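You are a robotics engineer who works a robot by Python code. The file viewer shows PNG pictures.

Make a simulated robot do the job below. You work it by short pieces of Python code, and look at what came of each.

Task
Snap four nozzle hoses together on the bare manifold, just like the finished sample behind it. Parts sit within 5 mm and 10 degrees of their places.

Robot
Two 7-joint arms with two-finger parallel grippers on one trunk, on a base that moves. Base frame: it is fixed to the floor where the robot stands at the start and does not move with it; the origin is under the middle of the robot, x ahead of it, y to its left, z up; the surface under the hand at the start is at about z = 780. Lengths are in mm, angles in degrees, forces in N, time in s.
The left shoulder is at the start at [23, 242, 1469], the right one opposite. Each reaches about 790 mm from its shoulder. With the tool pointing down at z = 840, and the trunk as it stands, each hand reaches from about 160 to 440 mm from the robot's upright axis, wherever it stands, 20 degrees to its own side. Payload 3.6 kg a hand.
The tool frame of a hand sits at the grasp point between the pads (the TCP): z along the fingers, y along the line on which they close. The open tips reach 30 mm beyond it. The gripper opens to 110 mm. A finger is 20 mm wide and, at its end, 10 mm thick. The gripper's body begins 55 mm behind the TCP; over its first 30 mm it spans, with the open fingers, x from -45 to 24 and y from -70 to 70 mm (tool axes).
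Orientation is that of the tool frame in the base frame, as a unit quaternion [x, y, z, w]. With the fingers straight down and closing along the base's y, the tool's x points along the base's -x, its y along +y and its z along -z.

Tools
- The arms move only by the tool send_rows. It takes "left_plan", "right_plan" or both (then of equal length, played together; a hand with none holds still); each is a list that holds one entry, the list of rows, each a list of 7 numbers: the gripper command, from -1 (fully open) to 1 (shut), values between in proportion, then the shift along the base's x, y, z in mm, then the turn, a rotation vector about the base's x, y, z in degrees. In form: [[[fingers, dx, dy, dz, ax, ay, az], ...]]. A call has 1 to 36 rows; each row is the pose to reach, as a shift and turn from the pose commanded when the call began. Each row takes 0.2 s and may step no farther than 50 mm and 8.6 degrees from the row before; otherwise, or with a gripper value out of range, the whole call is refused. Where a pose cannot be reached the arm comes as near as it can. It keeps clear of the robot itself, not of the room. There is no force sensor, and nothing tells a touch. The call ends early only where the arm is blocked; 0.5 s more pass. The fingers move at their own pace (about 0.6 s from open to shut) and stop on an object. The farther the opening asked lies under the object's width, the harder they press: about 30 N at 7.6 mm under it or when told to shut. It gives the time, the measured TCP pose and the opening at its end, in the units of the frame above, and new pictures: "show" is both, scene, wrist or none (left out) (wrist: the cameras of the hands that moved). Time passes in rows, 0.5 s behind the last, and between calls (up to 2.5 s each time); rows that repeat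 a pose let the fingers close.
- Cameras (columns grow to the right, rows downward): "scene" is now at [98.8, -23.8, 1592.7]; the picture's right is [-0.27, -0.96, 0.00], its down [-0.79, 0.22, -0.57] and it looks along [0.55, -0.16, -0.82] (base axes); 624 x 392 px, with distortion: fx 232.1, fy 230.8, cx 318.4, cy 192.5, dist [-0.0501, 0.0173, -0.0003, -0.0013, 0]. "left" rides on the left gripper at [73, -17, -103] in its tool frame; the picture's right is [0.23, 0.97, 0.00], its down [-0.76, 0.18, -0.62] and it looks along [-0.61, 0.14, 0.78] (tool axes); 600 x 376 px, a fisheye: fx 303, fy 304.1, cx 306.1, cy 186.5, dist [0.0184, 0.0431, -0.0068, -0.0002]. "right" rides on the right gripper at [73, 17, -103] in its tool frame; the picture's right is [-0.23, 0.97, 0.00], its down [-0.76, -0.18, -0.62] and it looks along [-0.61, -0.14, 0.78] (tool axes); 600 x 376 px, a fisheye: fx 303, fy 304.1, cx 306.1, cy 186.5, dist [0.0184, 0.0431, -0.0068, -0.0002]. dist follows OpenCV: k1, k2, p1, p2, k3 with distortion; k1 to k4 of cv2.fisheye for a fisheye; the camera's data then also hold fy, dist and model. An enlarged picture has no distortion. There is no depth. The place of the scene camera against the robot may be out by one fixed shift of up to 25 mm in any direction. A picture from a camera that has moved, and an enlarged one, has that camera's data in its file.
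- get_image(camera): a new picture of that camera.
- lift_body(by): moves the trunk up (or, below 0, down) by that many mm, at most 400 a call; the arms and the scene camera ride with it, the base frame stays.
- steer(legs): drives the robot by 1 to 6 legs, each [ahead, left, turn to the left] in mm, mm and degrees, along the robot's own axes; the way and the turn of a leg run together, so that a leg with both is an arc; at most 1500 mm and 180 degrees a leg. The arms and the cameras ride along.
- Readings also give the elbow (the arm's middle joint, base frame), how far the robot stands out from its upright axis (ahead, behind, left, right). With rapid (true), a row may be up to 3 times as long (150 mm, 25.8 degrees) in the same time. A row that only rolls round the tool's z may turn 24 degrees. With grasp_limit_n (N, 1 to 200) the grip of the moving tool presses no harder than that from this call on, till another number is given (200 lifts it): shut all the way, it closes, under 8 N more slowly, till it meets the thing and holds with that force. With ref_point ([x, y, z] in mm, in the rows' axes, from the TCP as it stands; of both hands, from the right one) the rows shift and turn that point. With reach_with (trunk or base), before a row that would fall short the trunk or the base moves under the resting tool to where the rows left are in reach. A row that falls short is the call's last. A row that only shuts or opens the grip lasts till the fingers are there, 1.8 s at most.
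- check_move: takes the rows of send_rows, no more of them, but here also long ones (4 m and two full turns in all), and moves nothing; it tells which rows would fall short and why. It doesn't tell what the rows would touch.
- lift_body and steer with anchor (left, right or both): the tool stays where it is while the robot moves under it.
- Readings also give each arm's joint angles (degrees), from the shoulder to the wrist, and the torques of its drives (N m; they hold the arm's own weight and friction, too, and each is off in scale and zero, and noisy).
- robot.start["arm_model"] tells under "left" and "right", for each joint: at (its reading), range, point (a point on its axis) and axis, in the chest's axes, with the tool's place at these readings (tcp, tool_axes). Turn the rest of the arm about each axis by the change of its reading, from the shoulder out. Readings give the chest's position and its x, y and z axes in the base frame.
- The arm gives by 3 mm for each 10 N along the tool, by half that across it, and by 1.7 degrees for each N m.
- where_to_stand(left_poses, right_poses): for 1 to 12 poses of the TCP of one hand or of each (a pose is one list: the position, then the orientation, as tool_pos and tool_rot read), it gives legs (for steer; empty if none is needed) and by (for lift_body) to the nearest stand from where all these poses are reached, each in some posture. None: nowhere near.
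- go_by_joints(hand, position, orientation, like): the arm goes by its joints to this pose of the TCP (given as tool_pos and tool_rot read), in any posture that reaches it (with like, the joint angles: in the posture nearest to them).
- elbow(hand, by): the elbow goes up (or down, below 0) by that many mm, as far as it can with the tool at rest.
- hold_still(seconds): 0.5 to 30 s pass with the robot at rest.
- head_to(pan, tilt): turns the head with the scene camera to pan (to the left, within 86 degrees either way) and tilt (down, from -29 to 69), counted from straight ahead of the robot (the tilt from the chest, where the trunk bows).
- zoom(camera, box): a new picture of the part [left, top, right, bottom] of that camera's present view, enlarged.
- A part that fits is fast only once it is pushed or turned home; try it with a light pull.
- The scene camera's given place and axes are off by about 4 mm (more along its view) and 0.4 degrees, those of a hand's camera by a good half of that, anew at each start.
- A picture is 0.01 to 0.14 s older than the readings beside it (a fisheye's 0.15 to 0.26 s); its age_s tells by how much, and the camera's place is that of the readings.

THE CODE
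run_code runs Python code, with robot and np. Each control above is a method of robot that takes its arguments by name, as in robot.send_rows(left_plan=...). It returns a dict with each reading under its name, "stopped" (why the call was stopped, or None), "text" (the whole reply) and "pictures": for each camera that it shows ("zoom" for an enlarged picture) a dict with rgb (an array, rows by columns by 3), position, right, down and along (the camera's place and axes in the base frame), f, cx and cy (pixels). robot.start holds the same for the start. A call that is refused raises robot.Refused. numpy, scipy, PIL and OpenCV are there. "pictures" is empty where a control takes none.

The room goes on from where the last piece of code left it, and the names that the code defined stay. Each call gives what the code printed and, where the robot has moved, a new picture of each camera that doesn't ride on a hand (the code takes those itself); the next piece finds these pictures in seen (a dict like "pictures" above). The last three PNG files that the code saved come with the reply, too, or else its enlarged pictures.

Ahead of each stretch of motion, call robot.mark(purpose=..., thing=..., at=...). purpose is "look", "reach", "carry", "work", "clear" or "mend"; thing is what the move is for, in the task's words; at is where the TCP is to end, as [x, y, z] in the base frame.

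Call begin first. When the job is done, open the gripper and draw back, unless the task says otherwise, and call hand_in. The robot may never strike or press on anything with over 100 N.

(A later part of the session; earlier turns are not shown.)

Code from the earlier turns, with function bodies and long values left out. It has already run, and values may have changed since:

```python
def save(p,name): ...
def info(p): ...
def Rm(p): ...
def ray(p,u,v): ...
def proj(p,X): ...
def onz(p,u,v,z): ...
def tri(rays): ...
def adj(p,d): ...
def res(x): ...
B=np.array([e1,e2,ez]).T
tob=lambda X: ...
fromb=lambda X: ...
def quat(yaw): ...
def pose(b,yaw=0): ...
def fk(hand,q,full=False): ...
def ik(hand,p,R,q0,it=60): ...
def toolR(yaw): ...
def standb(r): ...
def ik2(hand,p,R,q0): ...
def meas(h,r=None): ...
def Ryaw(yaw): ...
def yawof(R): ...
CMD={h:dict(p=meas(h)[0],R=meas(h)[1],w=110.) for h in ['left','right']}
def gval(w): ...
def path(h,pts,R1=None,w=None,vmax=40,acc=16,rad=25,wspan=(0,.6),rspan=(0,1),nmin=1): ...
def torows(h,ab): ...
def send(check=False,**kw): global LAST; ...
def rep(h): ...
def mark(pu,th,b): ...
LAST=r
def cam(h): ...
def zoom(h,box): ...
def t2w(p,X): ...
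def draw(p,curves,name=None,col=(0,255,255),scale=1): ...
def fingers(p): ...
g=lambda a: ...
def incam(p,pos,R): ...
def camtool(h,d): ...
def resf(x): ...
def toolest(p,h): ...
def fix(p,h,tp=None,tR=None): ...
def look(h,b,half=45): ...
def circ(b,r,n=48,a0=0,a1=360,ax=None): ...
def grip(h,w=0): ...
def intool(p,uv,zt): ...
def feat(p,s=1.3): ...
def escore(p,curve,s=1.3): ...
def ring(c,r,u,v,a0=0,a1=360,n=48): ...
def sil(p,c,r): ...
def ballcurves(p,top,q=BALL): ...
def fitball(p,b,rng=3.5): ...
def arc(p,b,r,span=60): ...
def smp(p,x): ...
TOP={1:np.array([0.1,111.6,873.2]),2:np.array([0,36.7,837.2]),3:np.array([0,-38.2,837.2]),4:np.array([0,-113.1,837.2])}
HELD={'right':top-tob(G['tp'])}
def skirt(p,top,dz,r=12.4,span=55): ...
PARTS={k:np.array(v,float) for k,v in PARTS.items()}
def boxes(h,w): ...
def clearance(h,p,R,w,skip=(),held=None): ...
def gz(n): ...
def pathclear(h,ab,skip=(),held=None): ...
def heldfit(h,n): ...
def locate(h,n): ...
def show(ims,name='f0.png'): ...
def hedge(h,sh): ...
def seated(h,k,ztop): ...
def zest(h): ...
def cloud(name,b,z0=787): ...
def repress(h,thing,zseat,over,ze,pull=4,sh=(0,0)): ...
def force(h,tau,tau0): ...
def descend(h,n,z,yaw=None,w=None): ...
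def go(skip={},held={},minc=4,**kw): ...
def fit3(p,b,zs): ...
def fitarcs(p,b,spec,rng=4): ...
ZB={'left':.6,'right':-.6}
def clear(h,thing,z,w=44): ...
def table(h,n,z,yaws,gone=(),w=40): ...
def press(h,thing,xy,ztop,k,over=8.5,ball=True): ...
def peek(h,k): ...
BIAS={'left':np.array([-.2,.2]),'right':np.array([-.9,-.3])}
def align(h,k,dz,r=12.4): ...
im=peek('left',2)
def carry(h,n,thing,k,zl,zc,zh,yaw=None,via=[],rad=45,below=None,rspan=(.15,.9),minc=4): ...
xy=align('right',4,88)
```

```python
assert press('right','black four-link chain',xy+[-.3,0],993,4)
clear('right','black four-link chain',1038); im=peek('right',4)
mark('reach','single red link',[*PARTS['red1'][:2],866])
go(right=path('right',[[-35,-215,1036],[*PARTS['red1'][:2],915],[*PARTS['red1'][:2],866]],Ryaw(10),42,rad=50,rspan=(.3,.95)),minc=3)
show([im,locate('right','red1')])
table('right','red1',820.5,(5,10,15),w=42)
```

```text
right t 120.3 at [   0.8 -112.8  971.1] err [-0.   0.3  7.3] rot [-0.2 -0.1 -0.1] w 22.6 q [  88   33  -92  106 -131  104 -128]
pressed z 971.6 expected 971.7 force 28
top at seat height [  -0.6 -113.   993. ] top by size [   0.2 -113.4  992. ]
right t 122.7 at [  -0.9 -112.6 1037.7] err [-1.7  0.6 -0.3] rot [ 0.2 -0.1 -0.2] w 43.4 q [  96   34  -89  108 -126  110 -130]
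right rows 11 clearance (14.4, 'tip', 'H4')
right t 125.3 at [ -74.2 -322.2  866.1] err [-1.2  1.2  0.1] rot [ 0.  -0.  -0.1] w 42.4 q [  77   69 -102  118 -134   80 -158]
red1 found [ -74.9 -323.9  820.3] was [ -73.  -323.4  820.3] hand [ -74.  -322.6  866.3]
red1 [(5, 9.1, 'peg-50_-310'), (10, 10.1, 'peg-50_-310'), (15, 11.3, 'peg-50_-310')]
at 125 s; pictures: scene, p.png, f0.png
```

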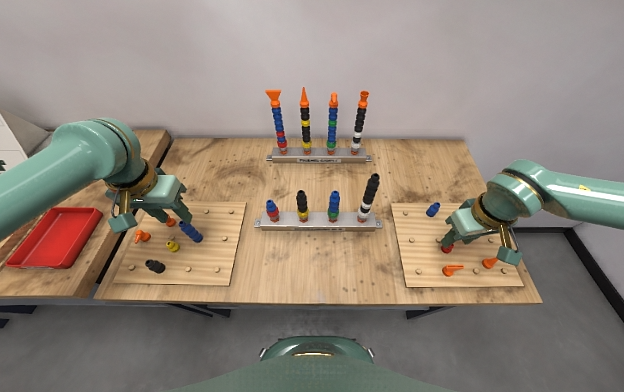

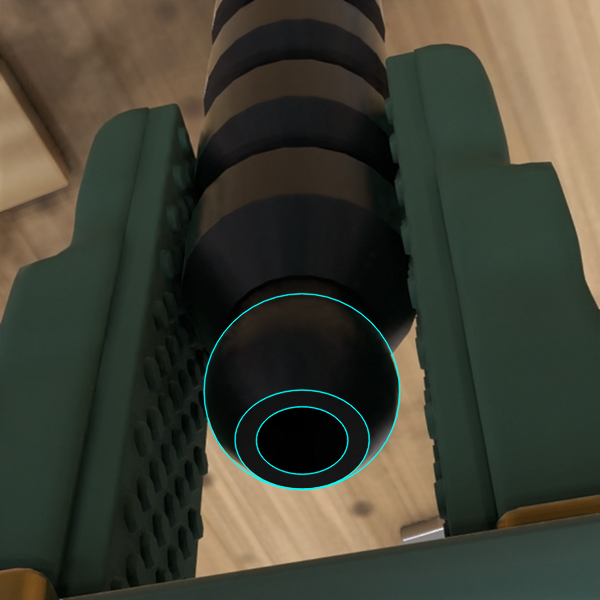

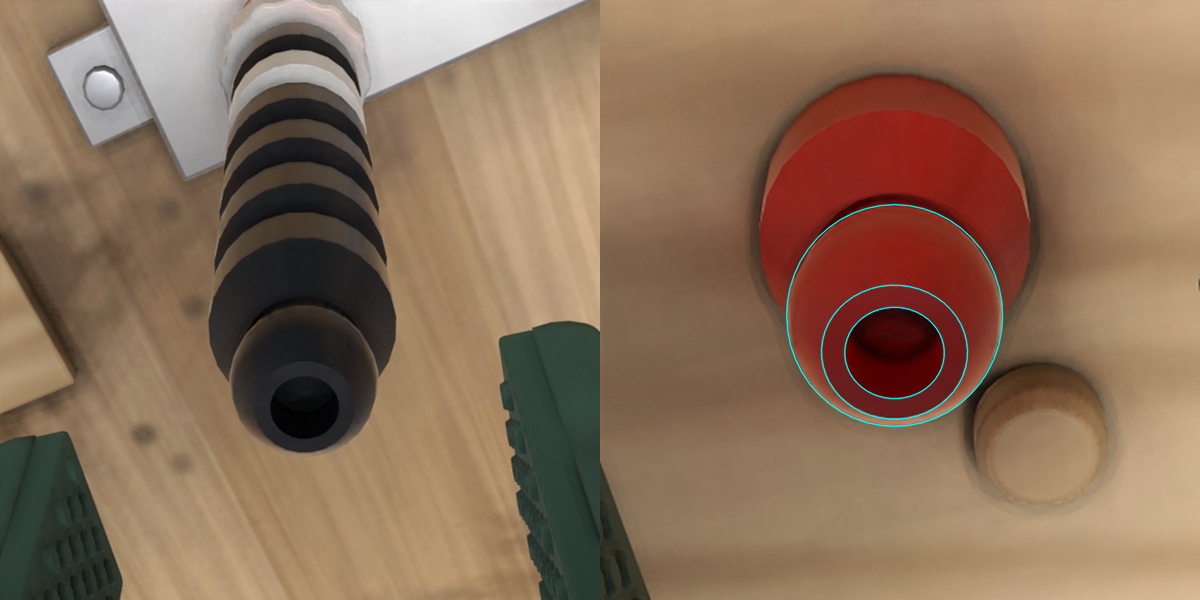

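```python
PARTS['red1'][:2]=[-74.3,-323.7]
mark('reach','single red link',[*PARTS['red1'][:2],820.5])
go(right=descend('right','red1',821),skip={'right':['red1']},minc=3); grip('right')
im=heldfit('right','red1'); show([im],'p.png')
carry('right','red1','single red link',1,900,980,967,yaw=5,via=[[-92,-130,965],[-70,40,980]],rad=50)
xy=align('right',1,28)
```

```text
right rows 5 clearance (13.0, 'tip', 'peg-50_-310')
right t 126.6 at [ -74.5 -322.9  820.1] err [-0.7  0.6 -0.9] rot [ 0.  -0.  -0.1] w 42.4 q [  72   66 -103  112 -136   73 -156]
right t 127.6 at [ -74.7 -322.8  820.3] err [-0.8  0.8 -0.7] rot [ 0.1  0.1 -0.1] w 21.8 q [  72   66 -103  112 -135   73 -156]
red1 held [ -74.  -323.1  820.3] [-0.   0.7 -0.3]
right rows 16 clearance (25.3, 'tip', 'H2')
right t 131.2 at [  0.4 112.4 966.6] err [-0.8  1.1 -0.4] rot [ 0.2 -0.1 -0.1] w 21.8 q [  88   -8  -92   72 -131  104 -138]
target [  0.3 111.8 893. ] held rel [ 0.1  0.7 -0.3] skirt off toward cam -0.0 seen shift [-0.2 -0.8] cmd shift [-0.  0.] [ 0.2 -0.2  4.9]
at 131 s; pictures: scene, p.png, f0.png
```

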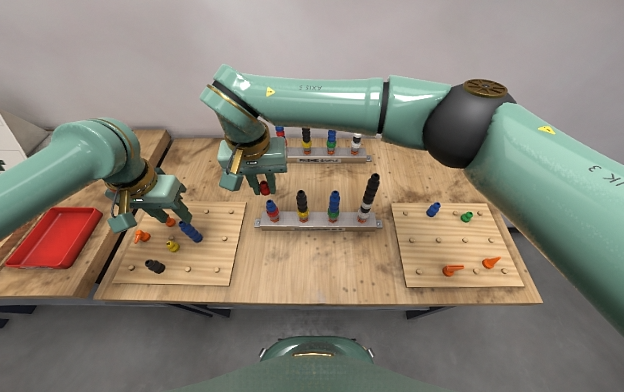

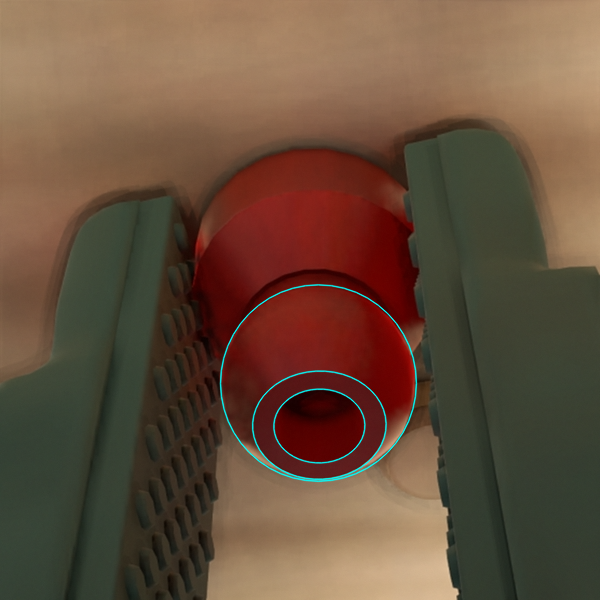

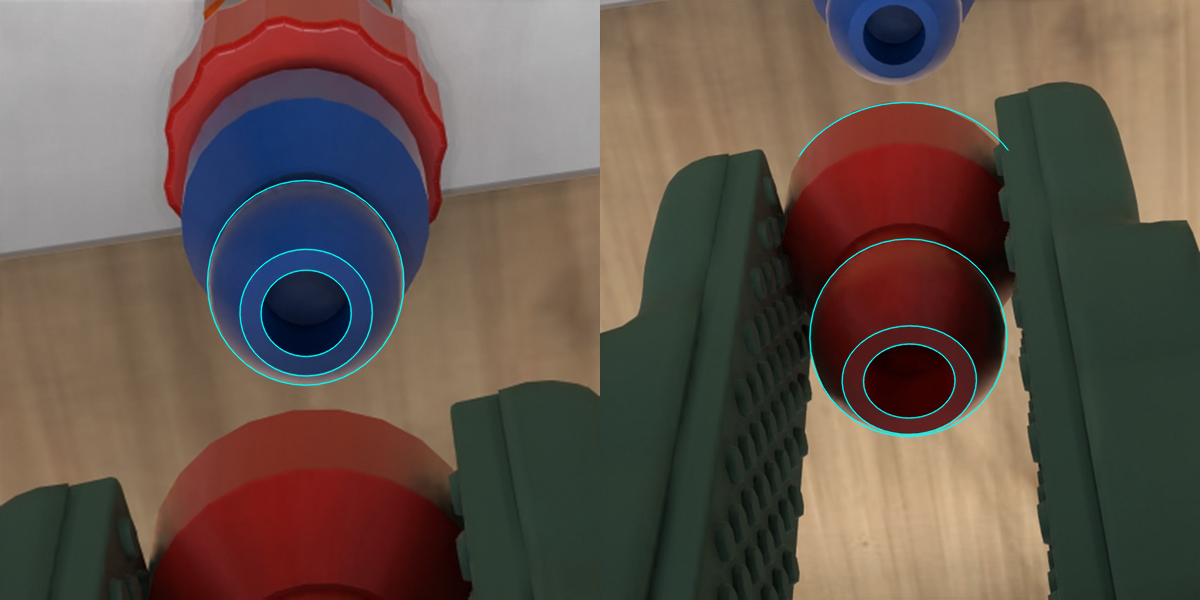

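```python
assert press('right','single red link',xy+[0,-.3],913,1)
clear('right','single red link',972); im=peek('right',1); show([im])
table('right','green1',820.5,(-120,-110,-100,-90,-80,-70),w=42)
```

```text
right t 133.3 at [ -1.4 112.9 915. ] err [-2.6  1.9  9.6] rot [ 0.4 -0.3  0.2] w 21.5 q [  82   -8  -94   68 -134   99 -137]
pressed z 915.0 expected 913.3 force 34
top at seat height [  0.1 112.  913. ] top by size [  0.1 112.  913. ]
right t 135.5 at [ -1.1 112.1 970.9] err [-2.2  1.  -1.1] rot [-0.1 -0.1  0. ] w 43.3 q [  88   -8  -91   72 -132  106 -138]
green1 [(-120, 11.7, 'peg30_-380'), (-110, 9.4, 'peg30_-380'), (-100, 7.2, 'peg30_-380'), (-90, 4.5, 'peg30_-380'), (-80, 1.4, 'peg30_-380'), (-70, 0.0, 'peg30_-380')]
at 136 s; pictures: scene, p.png, f0.png
```

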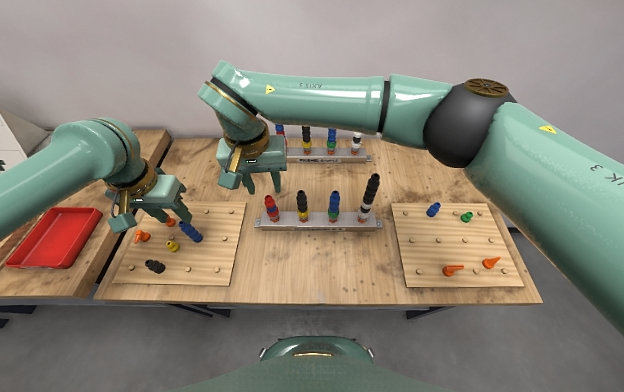

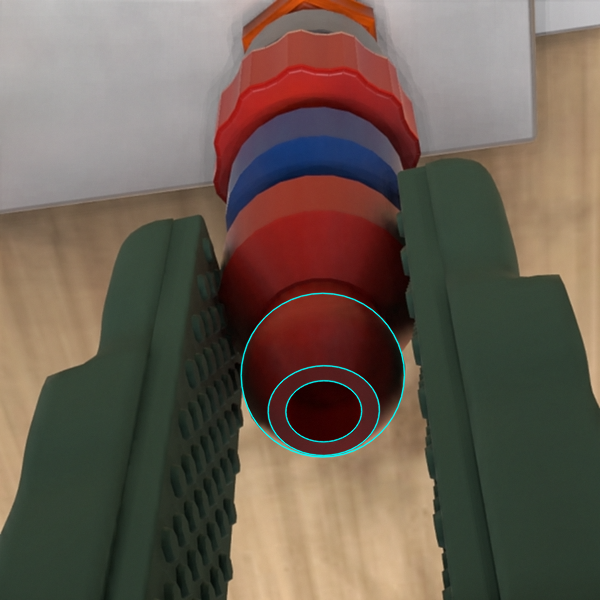

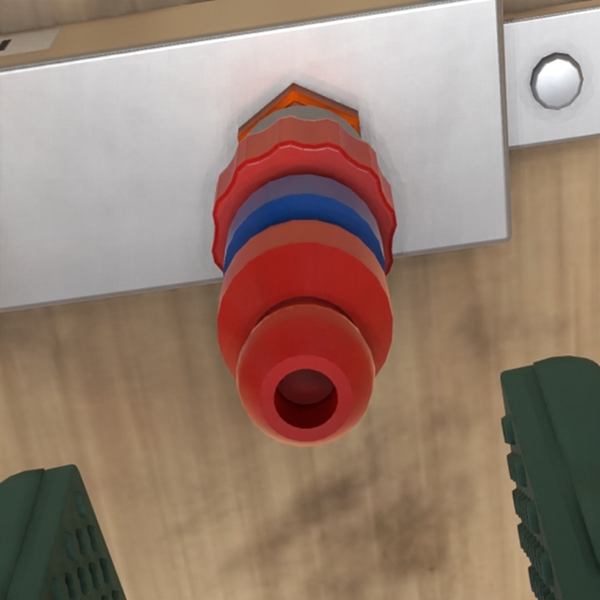

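```python
def hosecurves(p,k,n,dz=0):
    b=np.array([*TOP[k][:2],873.2+dz]); cs=[arc(p,b-[0,0,18],14,85),arc(p,b-[0,0,31.4],14,80)]
    for i in range(n): cs+=[arc(p,b+[0,0,-9.4+20*i],12.1,85),arc(p,b+[0,0,-.6+20*i],12.1,85)]
    return cs
PL=look('left',[0,112,885],45); PR=look('right',[0,112,890],50)
show([draw(PL,hosecurves(PL,1,2)),PL['rgb'],draw(PR,hosecurves(PR,1,2))]); save(zoom('scene',[255,170,385,235]),'f1.png')
```

```text
at 136 s; pictures: f0.png, f1.png
```

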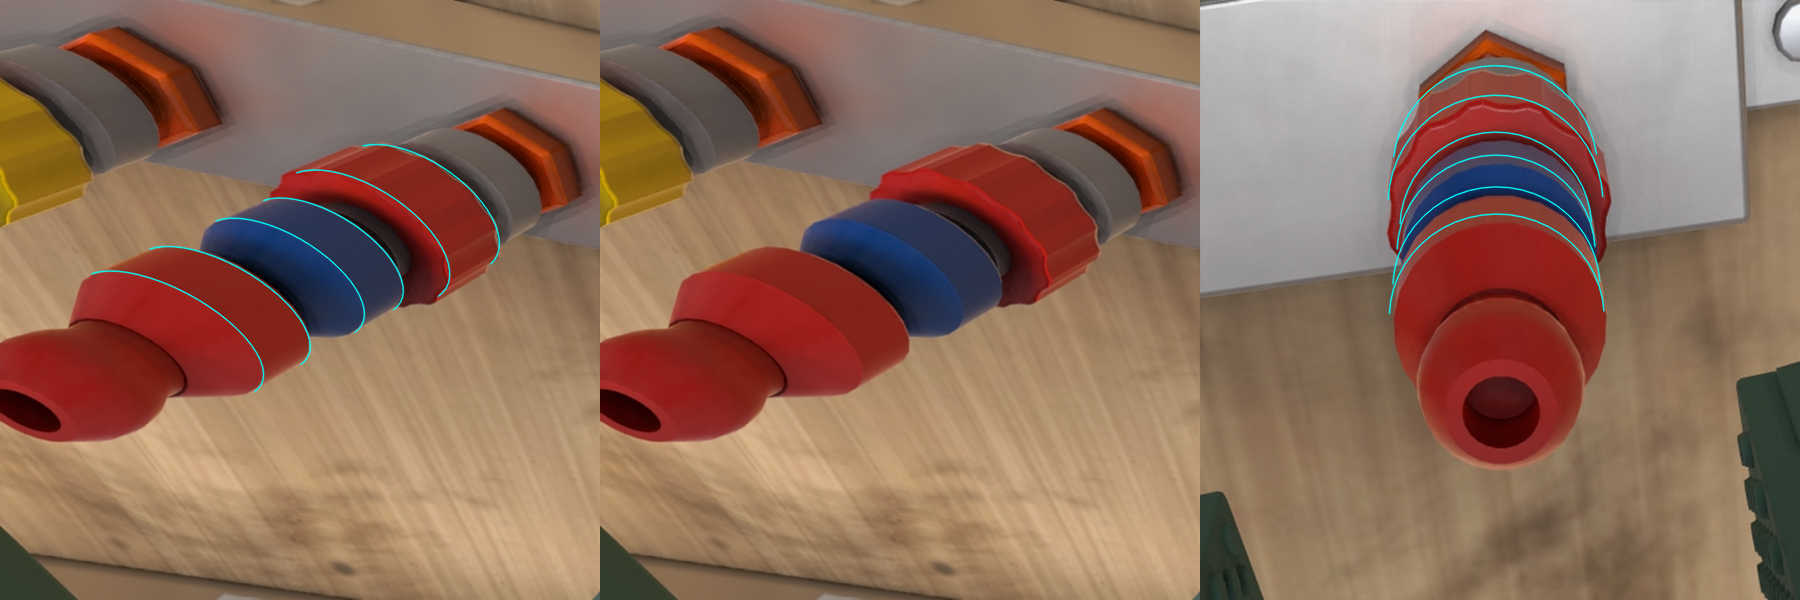

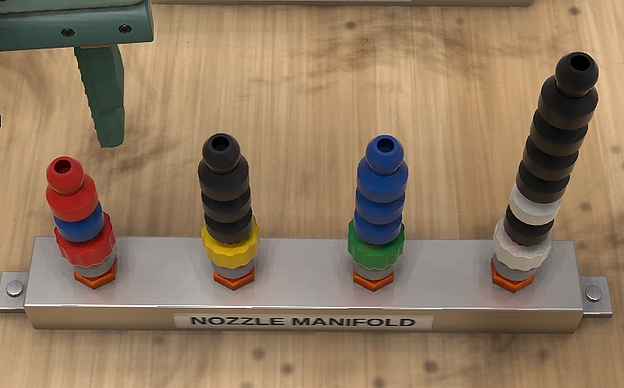

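```python
mark('reach','blue four-link chain',[*PARTS['blue4'][:2],859])
go(left=descend('left','blue4',858.5),right=path('right',[[0,-20,1048],[5,-220,1048],[*PARTS['green1'][:2],915],[*PARTS['green1'][:2],866]],Ryaw(-102),42,rad=55,rspan=(0,.92)),skip={'left':['blue4']},minc=5)
grip('left')
show([heldfit('left','blue4'),locate('right','green1')])
table('right','green1',820.5,(-110,-102),w=42)
```

```text
left rows 6 clearance (20.4, 'tip', 'yel1')
right rows 18 clearance (20.0, 'tip', 'green1')
left t 139.7 at [-52.3 309.6 859.4] err [-2.7  0.8  0.9] rot [ 0.  -0.1 -0.3] w 43.9 q [  30   53  -41  112   92 -114   79]
right t 139.7 at [  10.5 -402.3  864.5] err [-2.8 -0.3 -1.5] rot [-0. -0.  0.] w 42.6 q [  61   65  -74   92 -132   88  -76]
left t 140.7 at [-52.4 309.4 859.2] err [-2.8  0.5  0.7] rot [ 0.   0.  -0.3] w 23.1 q [  30   53  -41  112   92 -114   79]
blue4 held [-51.1 309.3 880.3] [ 0.6 -0.2 21.1]
green1 found [  13.5 -402.8  820.3] was [  13.3 -402.   820.3] hand [  10.7 -403.4  865.3]
green1 [(-110, 10.1, 'peg30_-380'), (-102, 8.4, 'peg30_-380')]
at 141 s; pictures: scene, f0.png
```

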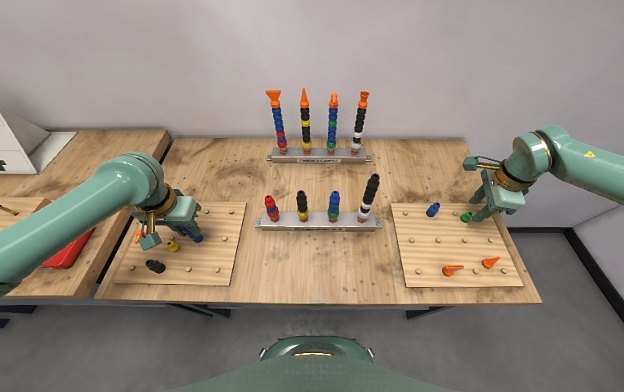

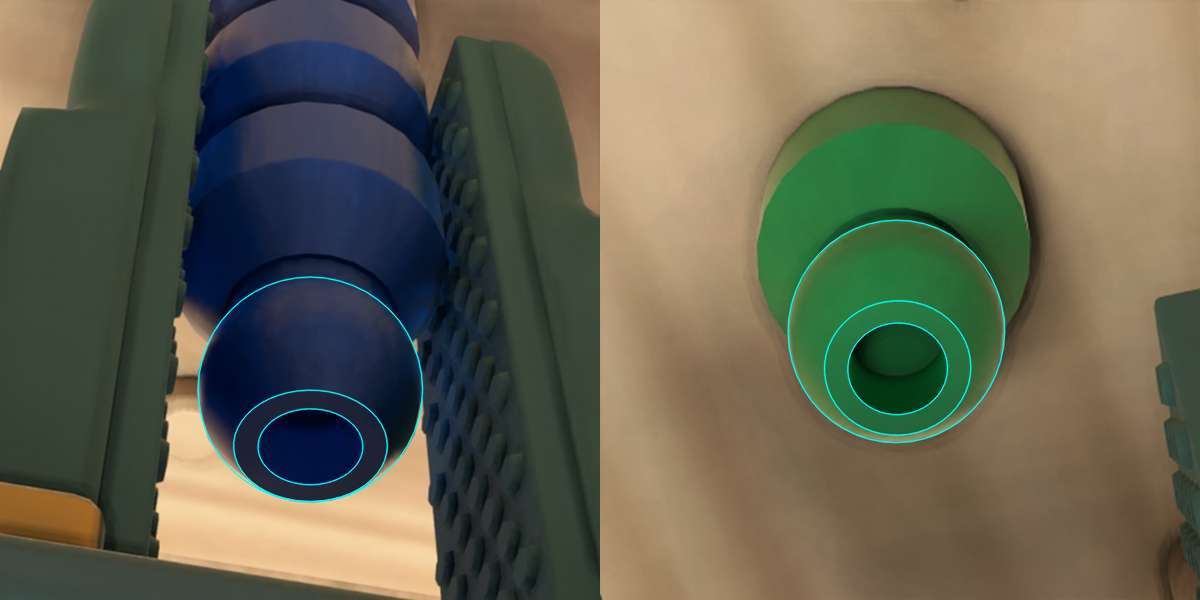

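```python
print(LAST['robot x, y, heading'],LAST['chest position'])
carry('left','blue4','blue four-link chain',1,960,1047,1034,yaw=0,rad=60)
xy=align('left',1,88); print(LAST['robot x, y, heading'],LAST['chest position']); rep('right')
```

```text
[275.7, -87.7, -20.7] [314.1, -102.0, 1229.4]
left rows 11 clearance (28.9, 'held', 'yel1')
left t 143.4 at [  -1.4  111.5 1036. ] err [-1.4 -0.1  2. ] rot [ 0.  -0.1 -0.3] w 23.1 q [  78   28  -67  107  130 -137  125]
target [ -0.5 111.1 913. ] held rel [ 0.5 -0.2 21.1] skirt off toward cam -0.4 seen shift [-0.1 -0.2] cmd shift [-0.8 -0.3] [-0.  -0.1 -0.2]
[275.7, -87.7, -20.7] [313.9, -101.2, 1228.6]
right t 143.4 at [  10.2 -402.2  864.1] err [-3.1 -0.2 -1.9] rot [-0.  -0.   0.2] w 42.6 q [  61   65  -74   93 -132   88  -76]
at 143 s; pictures: scene, f0.png
```

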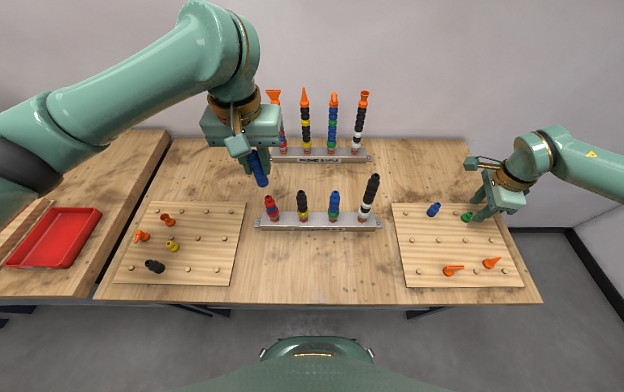

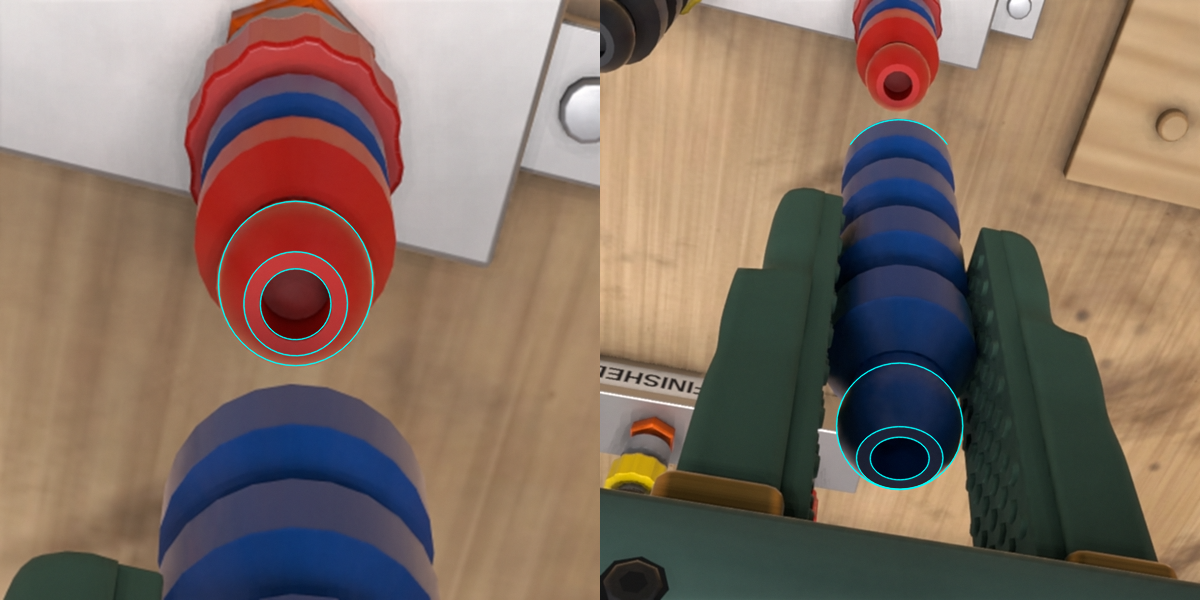

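```python
assert press('left','blue four-link chain',xy+[.6,.1],993,1)
clear('left','blue four-link chain',1037); im=peek('left',1)
BIAS['left']=np.array([-.7,.2]); BIAS['right']=np.array([-1.3,-.1])
xy=PARTS['green1'][:2]+[2.0,.3]; mark('reach','single green link',[*PARTS['green1'][:2],820.5])
go(right=path('right',[[*xy,846],[*xy,821.5]],vmax=22,acc=10),left=path('left',[[-30,215,1035],[*PARTS['yel1'][:2],915],[*PARTS['yel1'][:2],866]],Ryaw(10),42,rad=50),skip={'right':['green1']},minc=3)
grip('right')
show([im,heldfit('right','green1'),locate('left','yel1')])
table('left','yel1',820.5,(5,10,15),w=42)
```

```text
left t 145.5 at [ -0.6 111.9 971.6] err [-0.4  0.5  9.2] rot [ 0.1 -0.1 -0.3] w 23.1 q [  66   26  -64  105  116 -136  119]
pressed z 971.6 expected 971.9 force 27
top at seat height [ -0.1 111.9 993. ] top by size [  0.9 112.1 992. ]
left t 147.6 at [   0.2  111.2 1037.3] err [ 0.4 -0.3  0.3] rot [ 0.1 -0.1 -0.3] w 44.2 q [  78   28  -67  107  130 -138  125]
right rows 5 clearance (11.4, 'tip', 'peg30_-380')
left rows 11 clearance (13.3, 'tip', 'H1')
left t 150.4 at [-75.6 362.8 866.7] err [1.4 0.8 0.7] rot [-0.4  0.  -0.2] w 42.2 q [  25   65  -38  115   94 -103   80]
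right t 150.4 at [  12.9 -402.1  821.4] err [-2.5  0.3 -0.1] rot [-0.1 -0.1  0.2] w 42.6 q [  57   61  -74   87 -132   82  -75]
right t 151.1 at [  15.4 -401.3  820.8] err [-0.1  1.1 -0.7] rot [-0.  -0.   0.2] w 21.3 q [  57   61  -74   86 -132   82  -75]
green1 held [  15.5 -402.4  820.3] [ 0.5  0.2 -0.9]
yel1 found [-77.4 361.2 820.3] was [-77.  362.  820.3] hand [-75.9 363.1 866.8]
yel1 [(5, 11.9, 'peg-50_380'), (10, 13.3, 'peg-50_380'), (15, 14.4, 'peg-50_380')]
at 151 s; pictures: scene, p.png, f0.png
```

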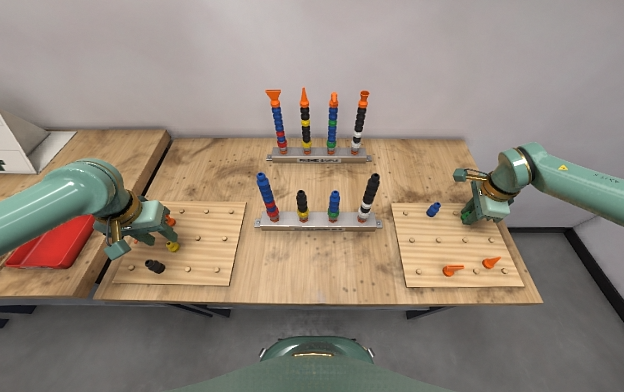

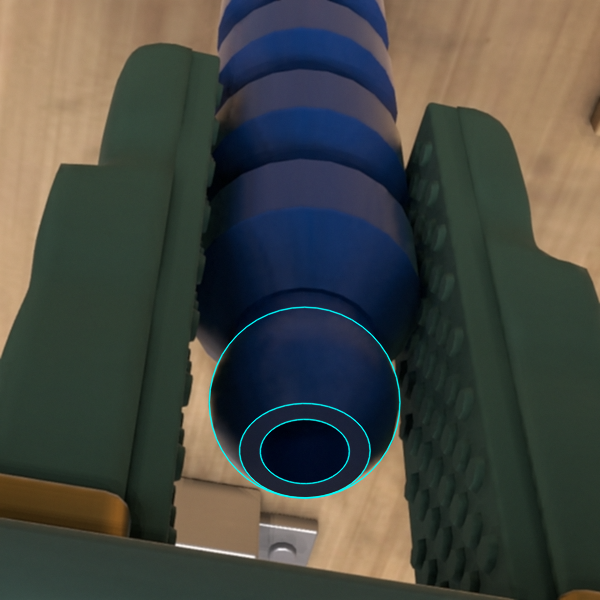

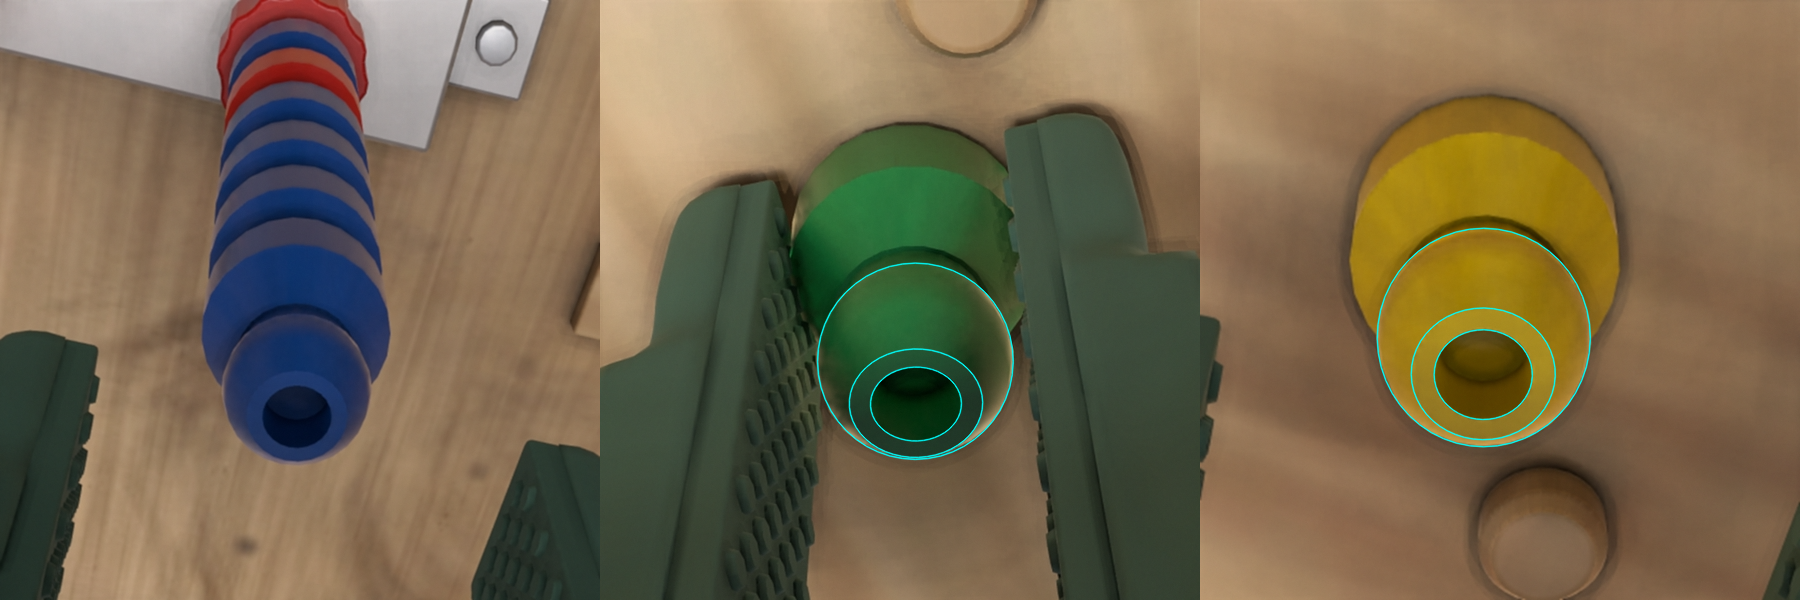

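```python
BIAS['right']=np.array([-1.1,0.1])
carry('right','green1','single green link',3,930,1048,1008,yaw=-35,via=[[5,-215,1048]],rad=45)
xy=align('right',3,28)
```

```text
right rows 16 clearance (20.4, 'held', 'H4')
right t 154.7 at [   0.4  -37.3 1007.5] err [-0.5  1.2 -0.5] rot [ 0.1  0.1 -0. ] w 21.3 q [  88   20  -84  100 -136  115 -103]
target [  0.8 -36.  933. ] held rel [ 0.1  0.5 -0.9] skirt off toward cam 0.3 seen shift [1.  1.1] cmd shift [0.7 0.7] [  0.1   0.1 -35.1]
at 155 s; pictures: scene, f0.png
```

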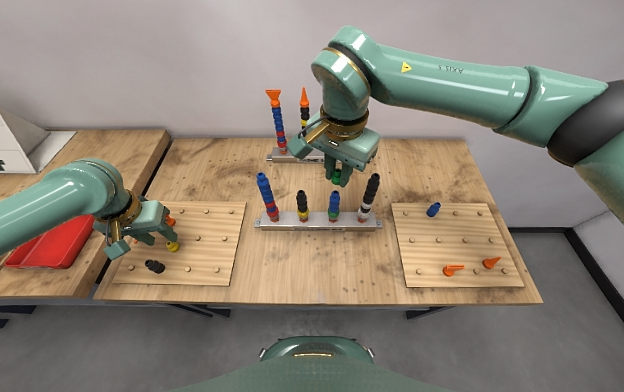

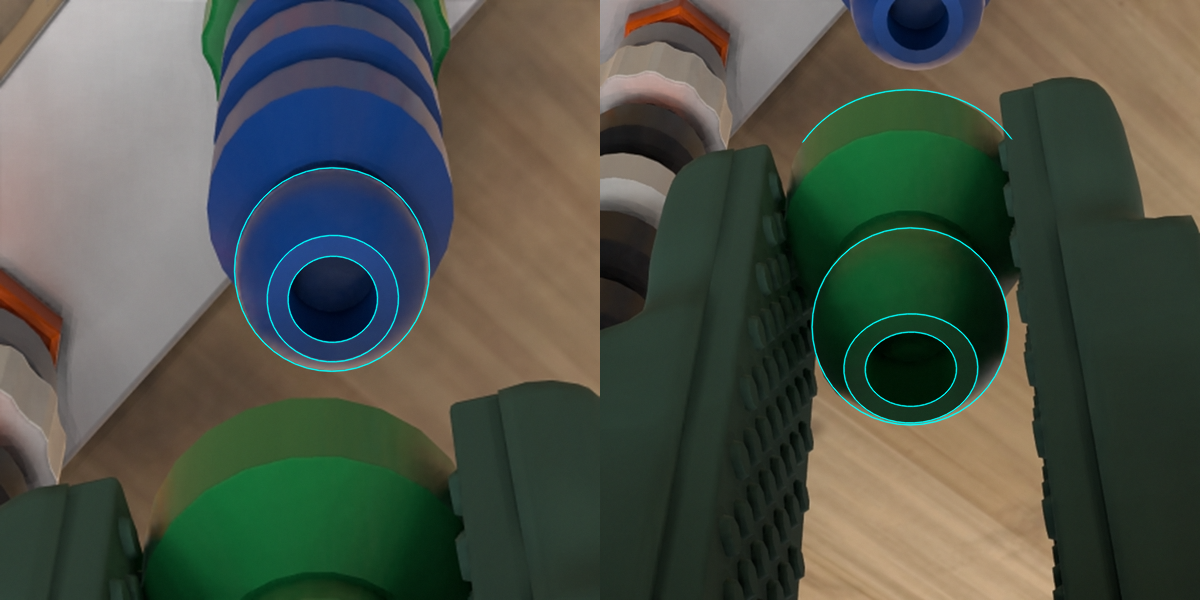

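```python
assert press('right','single green link',xy+[.1,.2],953,3)
clear('right','single green link',1038); im=peek('right',3)
mark('reach','single yellow link',[*PARTS['yel1'][:2],820.5])
go(left=descend('left','yel1',820),right=path('right',[[20,-215,1040],[*PARTS['blue2'][:2],935],[*PARTS['blue2'][:2],885]],Ryaw(-20),44,rad=50),skip={'left':['yel1']},minc=3)
grip('left')
show([im,heldfit('left','yel1'),locate('right','blue2')])
```

```text
right t 156.8 at [  1.8 -37.1 953.5] err [0.1 0.4 7.5] rot [ 0.1 -0.1 -0.1] w 21.3 q [  81   20  -86   98 -140  110 -102]
pressed z 953.3 expected 953.9 force 26
top at seat height [  1.6 -36.5 953. ] top by size [  2.1 -37.  952. ]
right t 159.4 at [   1.6  -37.7 1035.7] err [-0.1 -0.2 -2.3] rot [ 0.2 -0.  -0.1] w 43.6 q [  91   20  -83  100 -134  118 -104]
left rows 5 clearance (14.4, 'tip', 'peg-50_380')
right rows 12 clearance (15.4, 'tip', 'H4')
left t 162.2 at [-75.1 361.6 821.9] err [1.9 0.5 1.9] rot [-0.4  0.  -0.2] w 42.2 q [ 21  60 -38 110  86 -98  75]
right t 162.2 at [  31. -309.  885.] err [0.8 1.5 0. ] rot [0.2 0.2 0.1] w 43.6 q [  76   56  -90   96 -130   89 -143]
left t 162.9 at [-75.2 361.4 821.5] err [1.8 0.2 1.5] rot [-0.   0.1 -0.1] w 22.8 q [ 21  60 -38 110  86 -99  76]
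yel1 held [-76.2 361.5 820.3] [-0.6 -0.5 -1.3]
blue2 found [  30.3 -310.6  840.3] was [  30.2 -310.5  840.3] hand [  30.9 -310.5  884.4]
at 163 s; pictures: scene, p.png, f0.png
```

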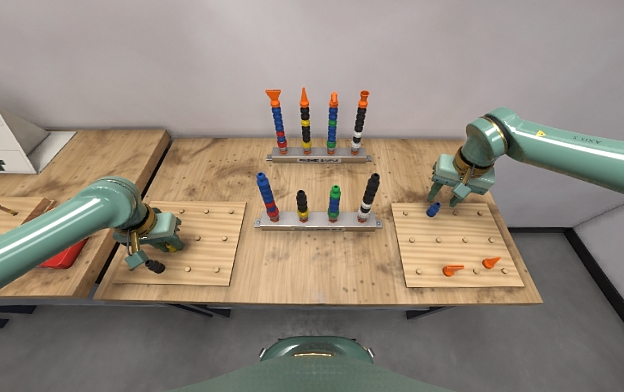

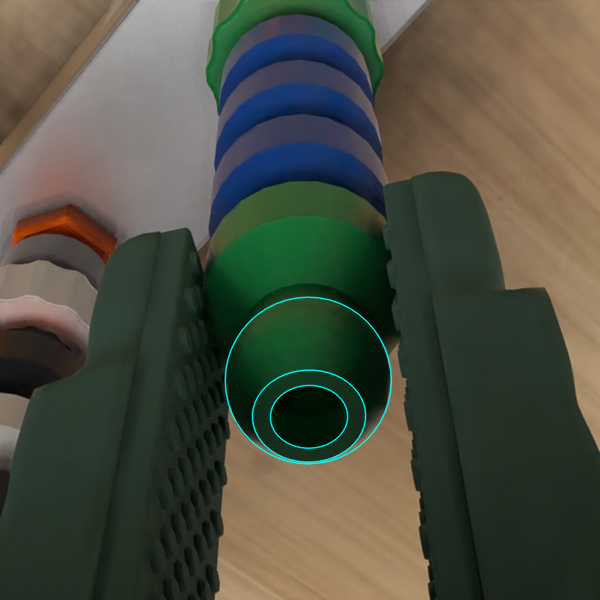

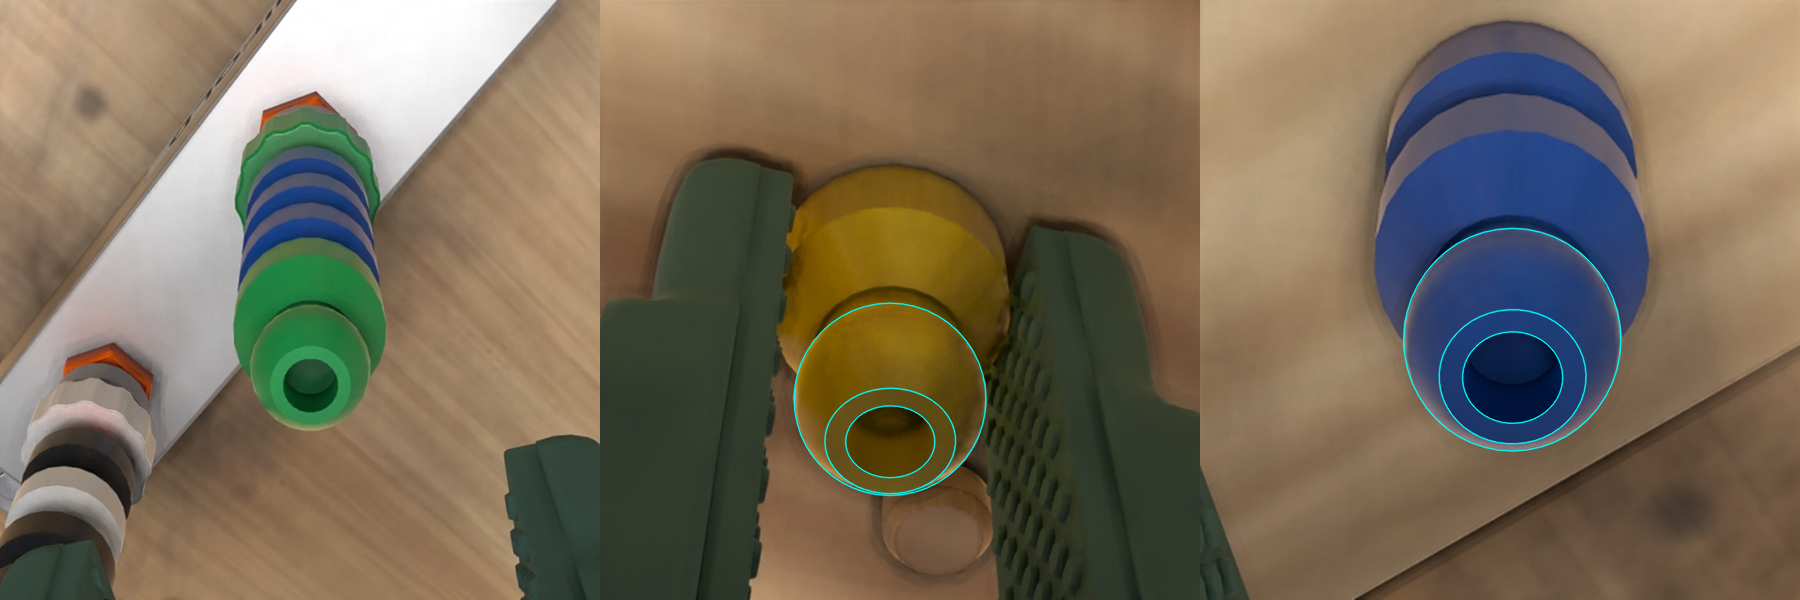

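```python
BIAS['left']=np.array([-.2,.3]); BIAS['right']=np.array([-.7,.3]); TOP[3][:2]=[.3,-37.3]
carry('left','yel1','single yellow link',2,930,1048,1008,yaw=0,via=[[-35,205,1048]],rad=45)
xy=align('left',2,28); print(clearance('left',fromb([*xy,947]),Ryaw(0),44,['H2']))
```

```text
left rows 15 clearance (21.9, 'held', 'H1')
left t 166.4 at [   1.6   38.1 1008.1] err [0.9 1.1 0.1] rot [-0.2 -0.2 -0.2] w 22.8 q [  74   15  -68   98  123 -138  128]
target [ -0.4  36.  933. ] held rel [-0.7 -0.3 -1.3] skirt off toward cam 0.1 seen shift [-1.2 -1.8] cmd shift [-0.  -0.5] [-0.2 -0.  -0.1]
(9.0, 'body', 'H1')
at 166 s; pictures: scene, f0.png
```

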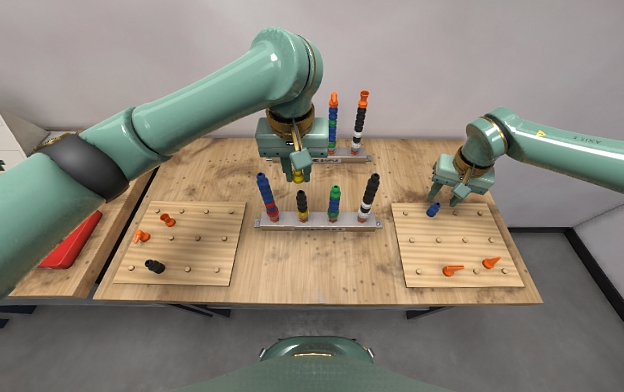

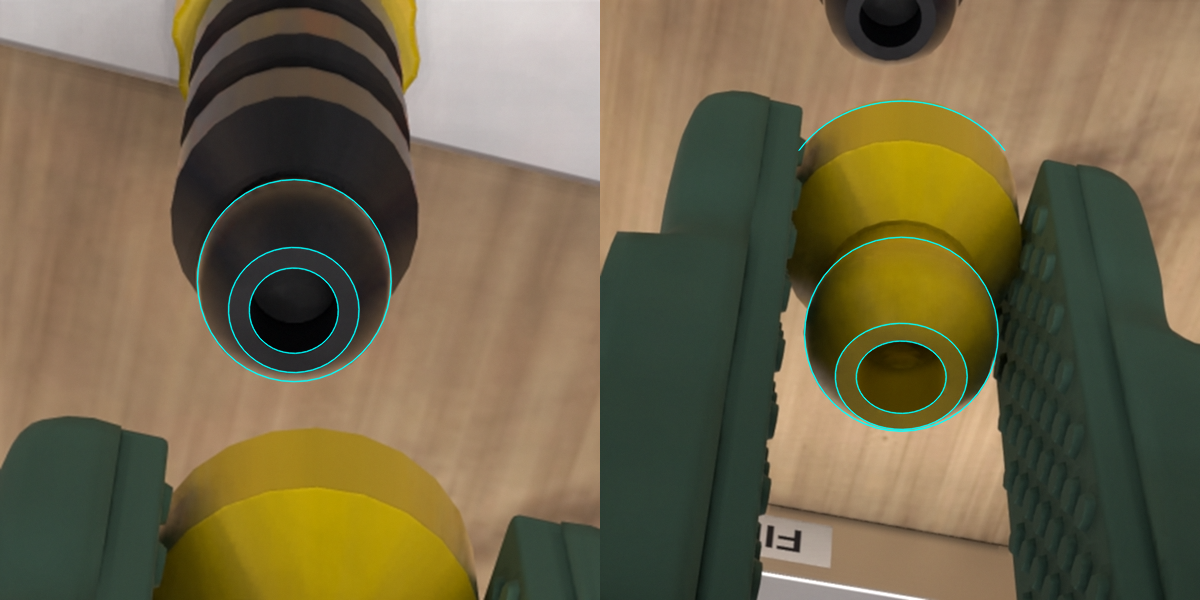

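```python
assert press('left','single yellow link',xy+[-.4,-.4],953,2)
clear('left','single yellow link',1037); im=peek('left',2)
mark('reach','blue two-link chain',[*PARTS['blue2'][:2],821])
go(right=descend('right','blue2',821.5),left=path('left',[[-55,210,1040],[*PARTS['black2'][:2],935],[*PARTS['black2'][:2],885]],Ryaw(0),44,rad=50),skip={'right':['blue2']},minc=3)
grip('right')
show([im,heldfit('right','blue2'),locate('left','black2')])
```

```text
left t 168.6 at [  0.7  36.5 952.9] err [0.5 0.4 8.1] rot [-0.2 -0.3 -0.2] w 22.9 q [  64   13  -65   96  110 -137  122]
pressed z 953.0 expected 954.3 force 24
top at seat height [ -0.6  35.7 953. ] top by size [  0.8  36.  951. ]
left t 171.1 at [   0.8   37.8 1037.3] err [0.5 1.7 0.3] rot [-0.2 -0.3 -0.2] w 44.1 q [  79   15  -69   99  128 -138  131]
right rows 5 clearance (25.6, 'fing', 'peg30_-380')
left rows 14 clearance (14.6, 'tip', 'H1')
left t 174.5 at [-131.6  380.5  884.5] err [-1.6  0.5 -0.5] rot [-0.2 -0.3 -0.2] w 44.1 q [ 13  80 -33 126  92 -90  69]
right t 174.5 at [  31.2 -311.   820.8] err [ 0.5 -0.3 -0.7] rot [ 0.1  0.1 -0.1] w 43.6 q [  69   52  -90   89 -130   81 -142]
right t 175.2 at [  30.7 -311.   820.8] err [ 0.1 -0.3 -0.7] rot [ 0.1  0.1 -0.1] w 22.6 q [  69   52  -90   89 -130   81 -142]
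blue2 held [  30.4 -310.7  840.3] [-0.3  0.4 19.2]
black2 found [-130.9  379.1  840.3] was [-130.   380.   840.3] hand [-131.7  380.   885.4]
at 175 s; pictures: scene, p.png, f0.png
```

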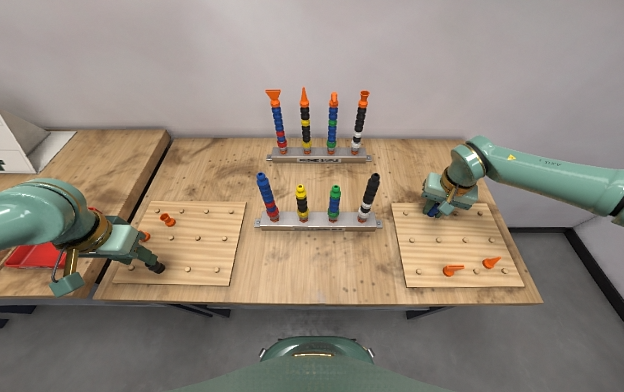

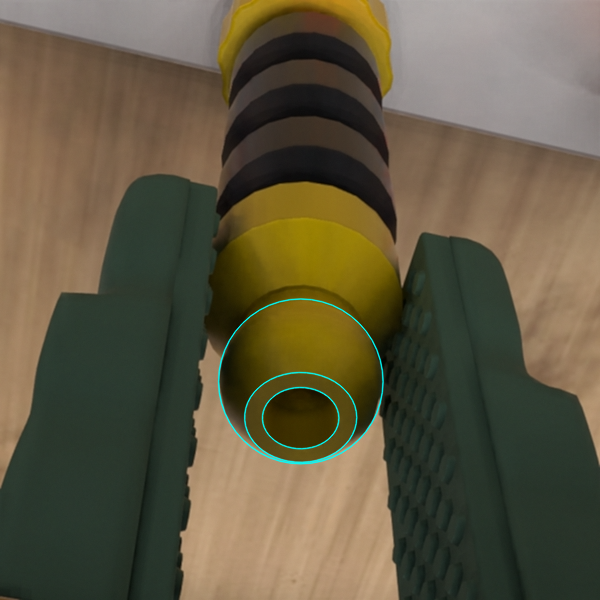

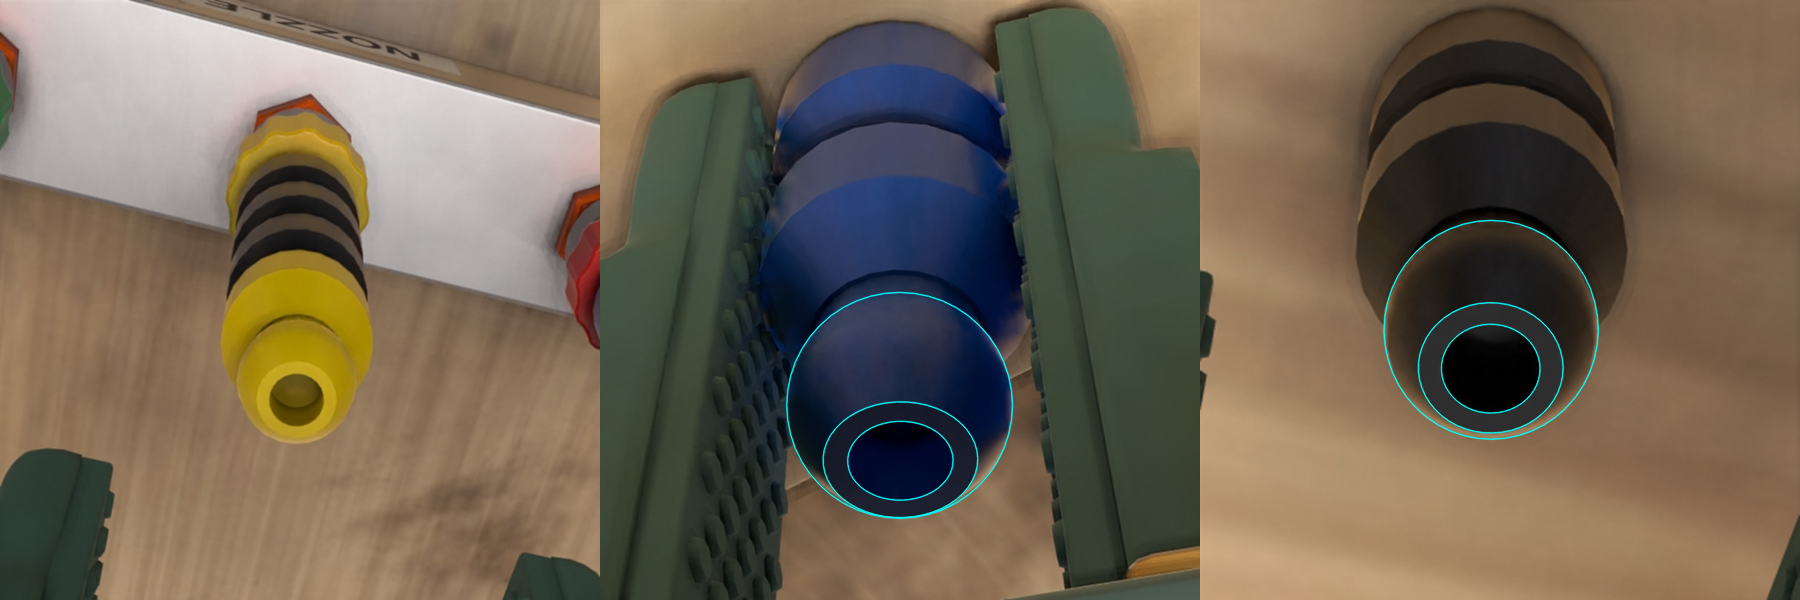

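```python
carry('right','blue2','blue two-link chain',3,945,1050,1029,yaw=-15,via=[[18,-205,1050]],rad=45)
xy=align('right',3,48)
```

```text
right rows 14 clearance (22.5, 'held', 'H4')
right t 178.6 at [   0.1  -37.1 1028.1] err [-1.2  0.8 -0.9] rot [-0.1 -0.1 -0.1] w 22.6 q [  92   20  -86  101 -132  114 -122]
target [ -0.3 -36.9 953. ] held rel [-0.4  0.4 19.2] skirt off toward cam -0.2 seen shift [0.1 0.9] cmd shift [-0.4  0.2] [ -0.1  -0.1 -15. ]
at 179 s; pictures: scene, f0.png
```

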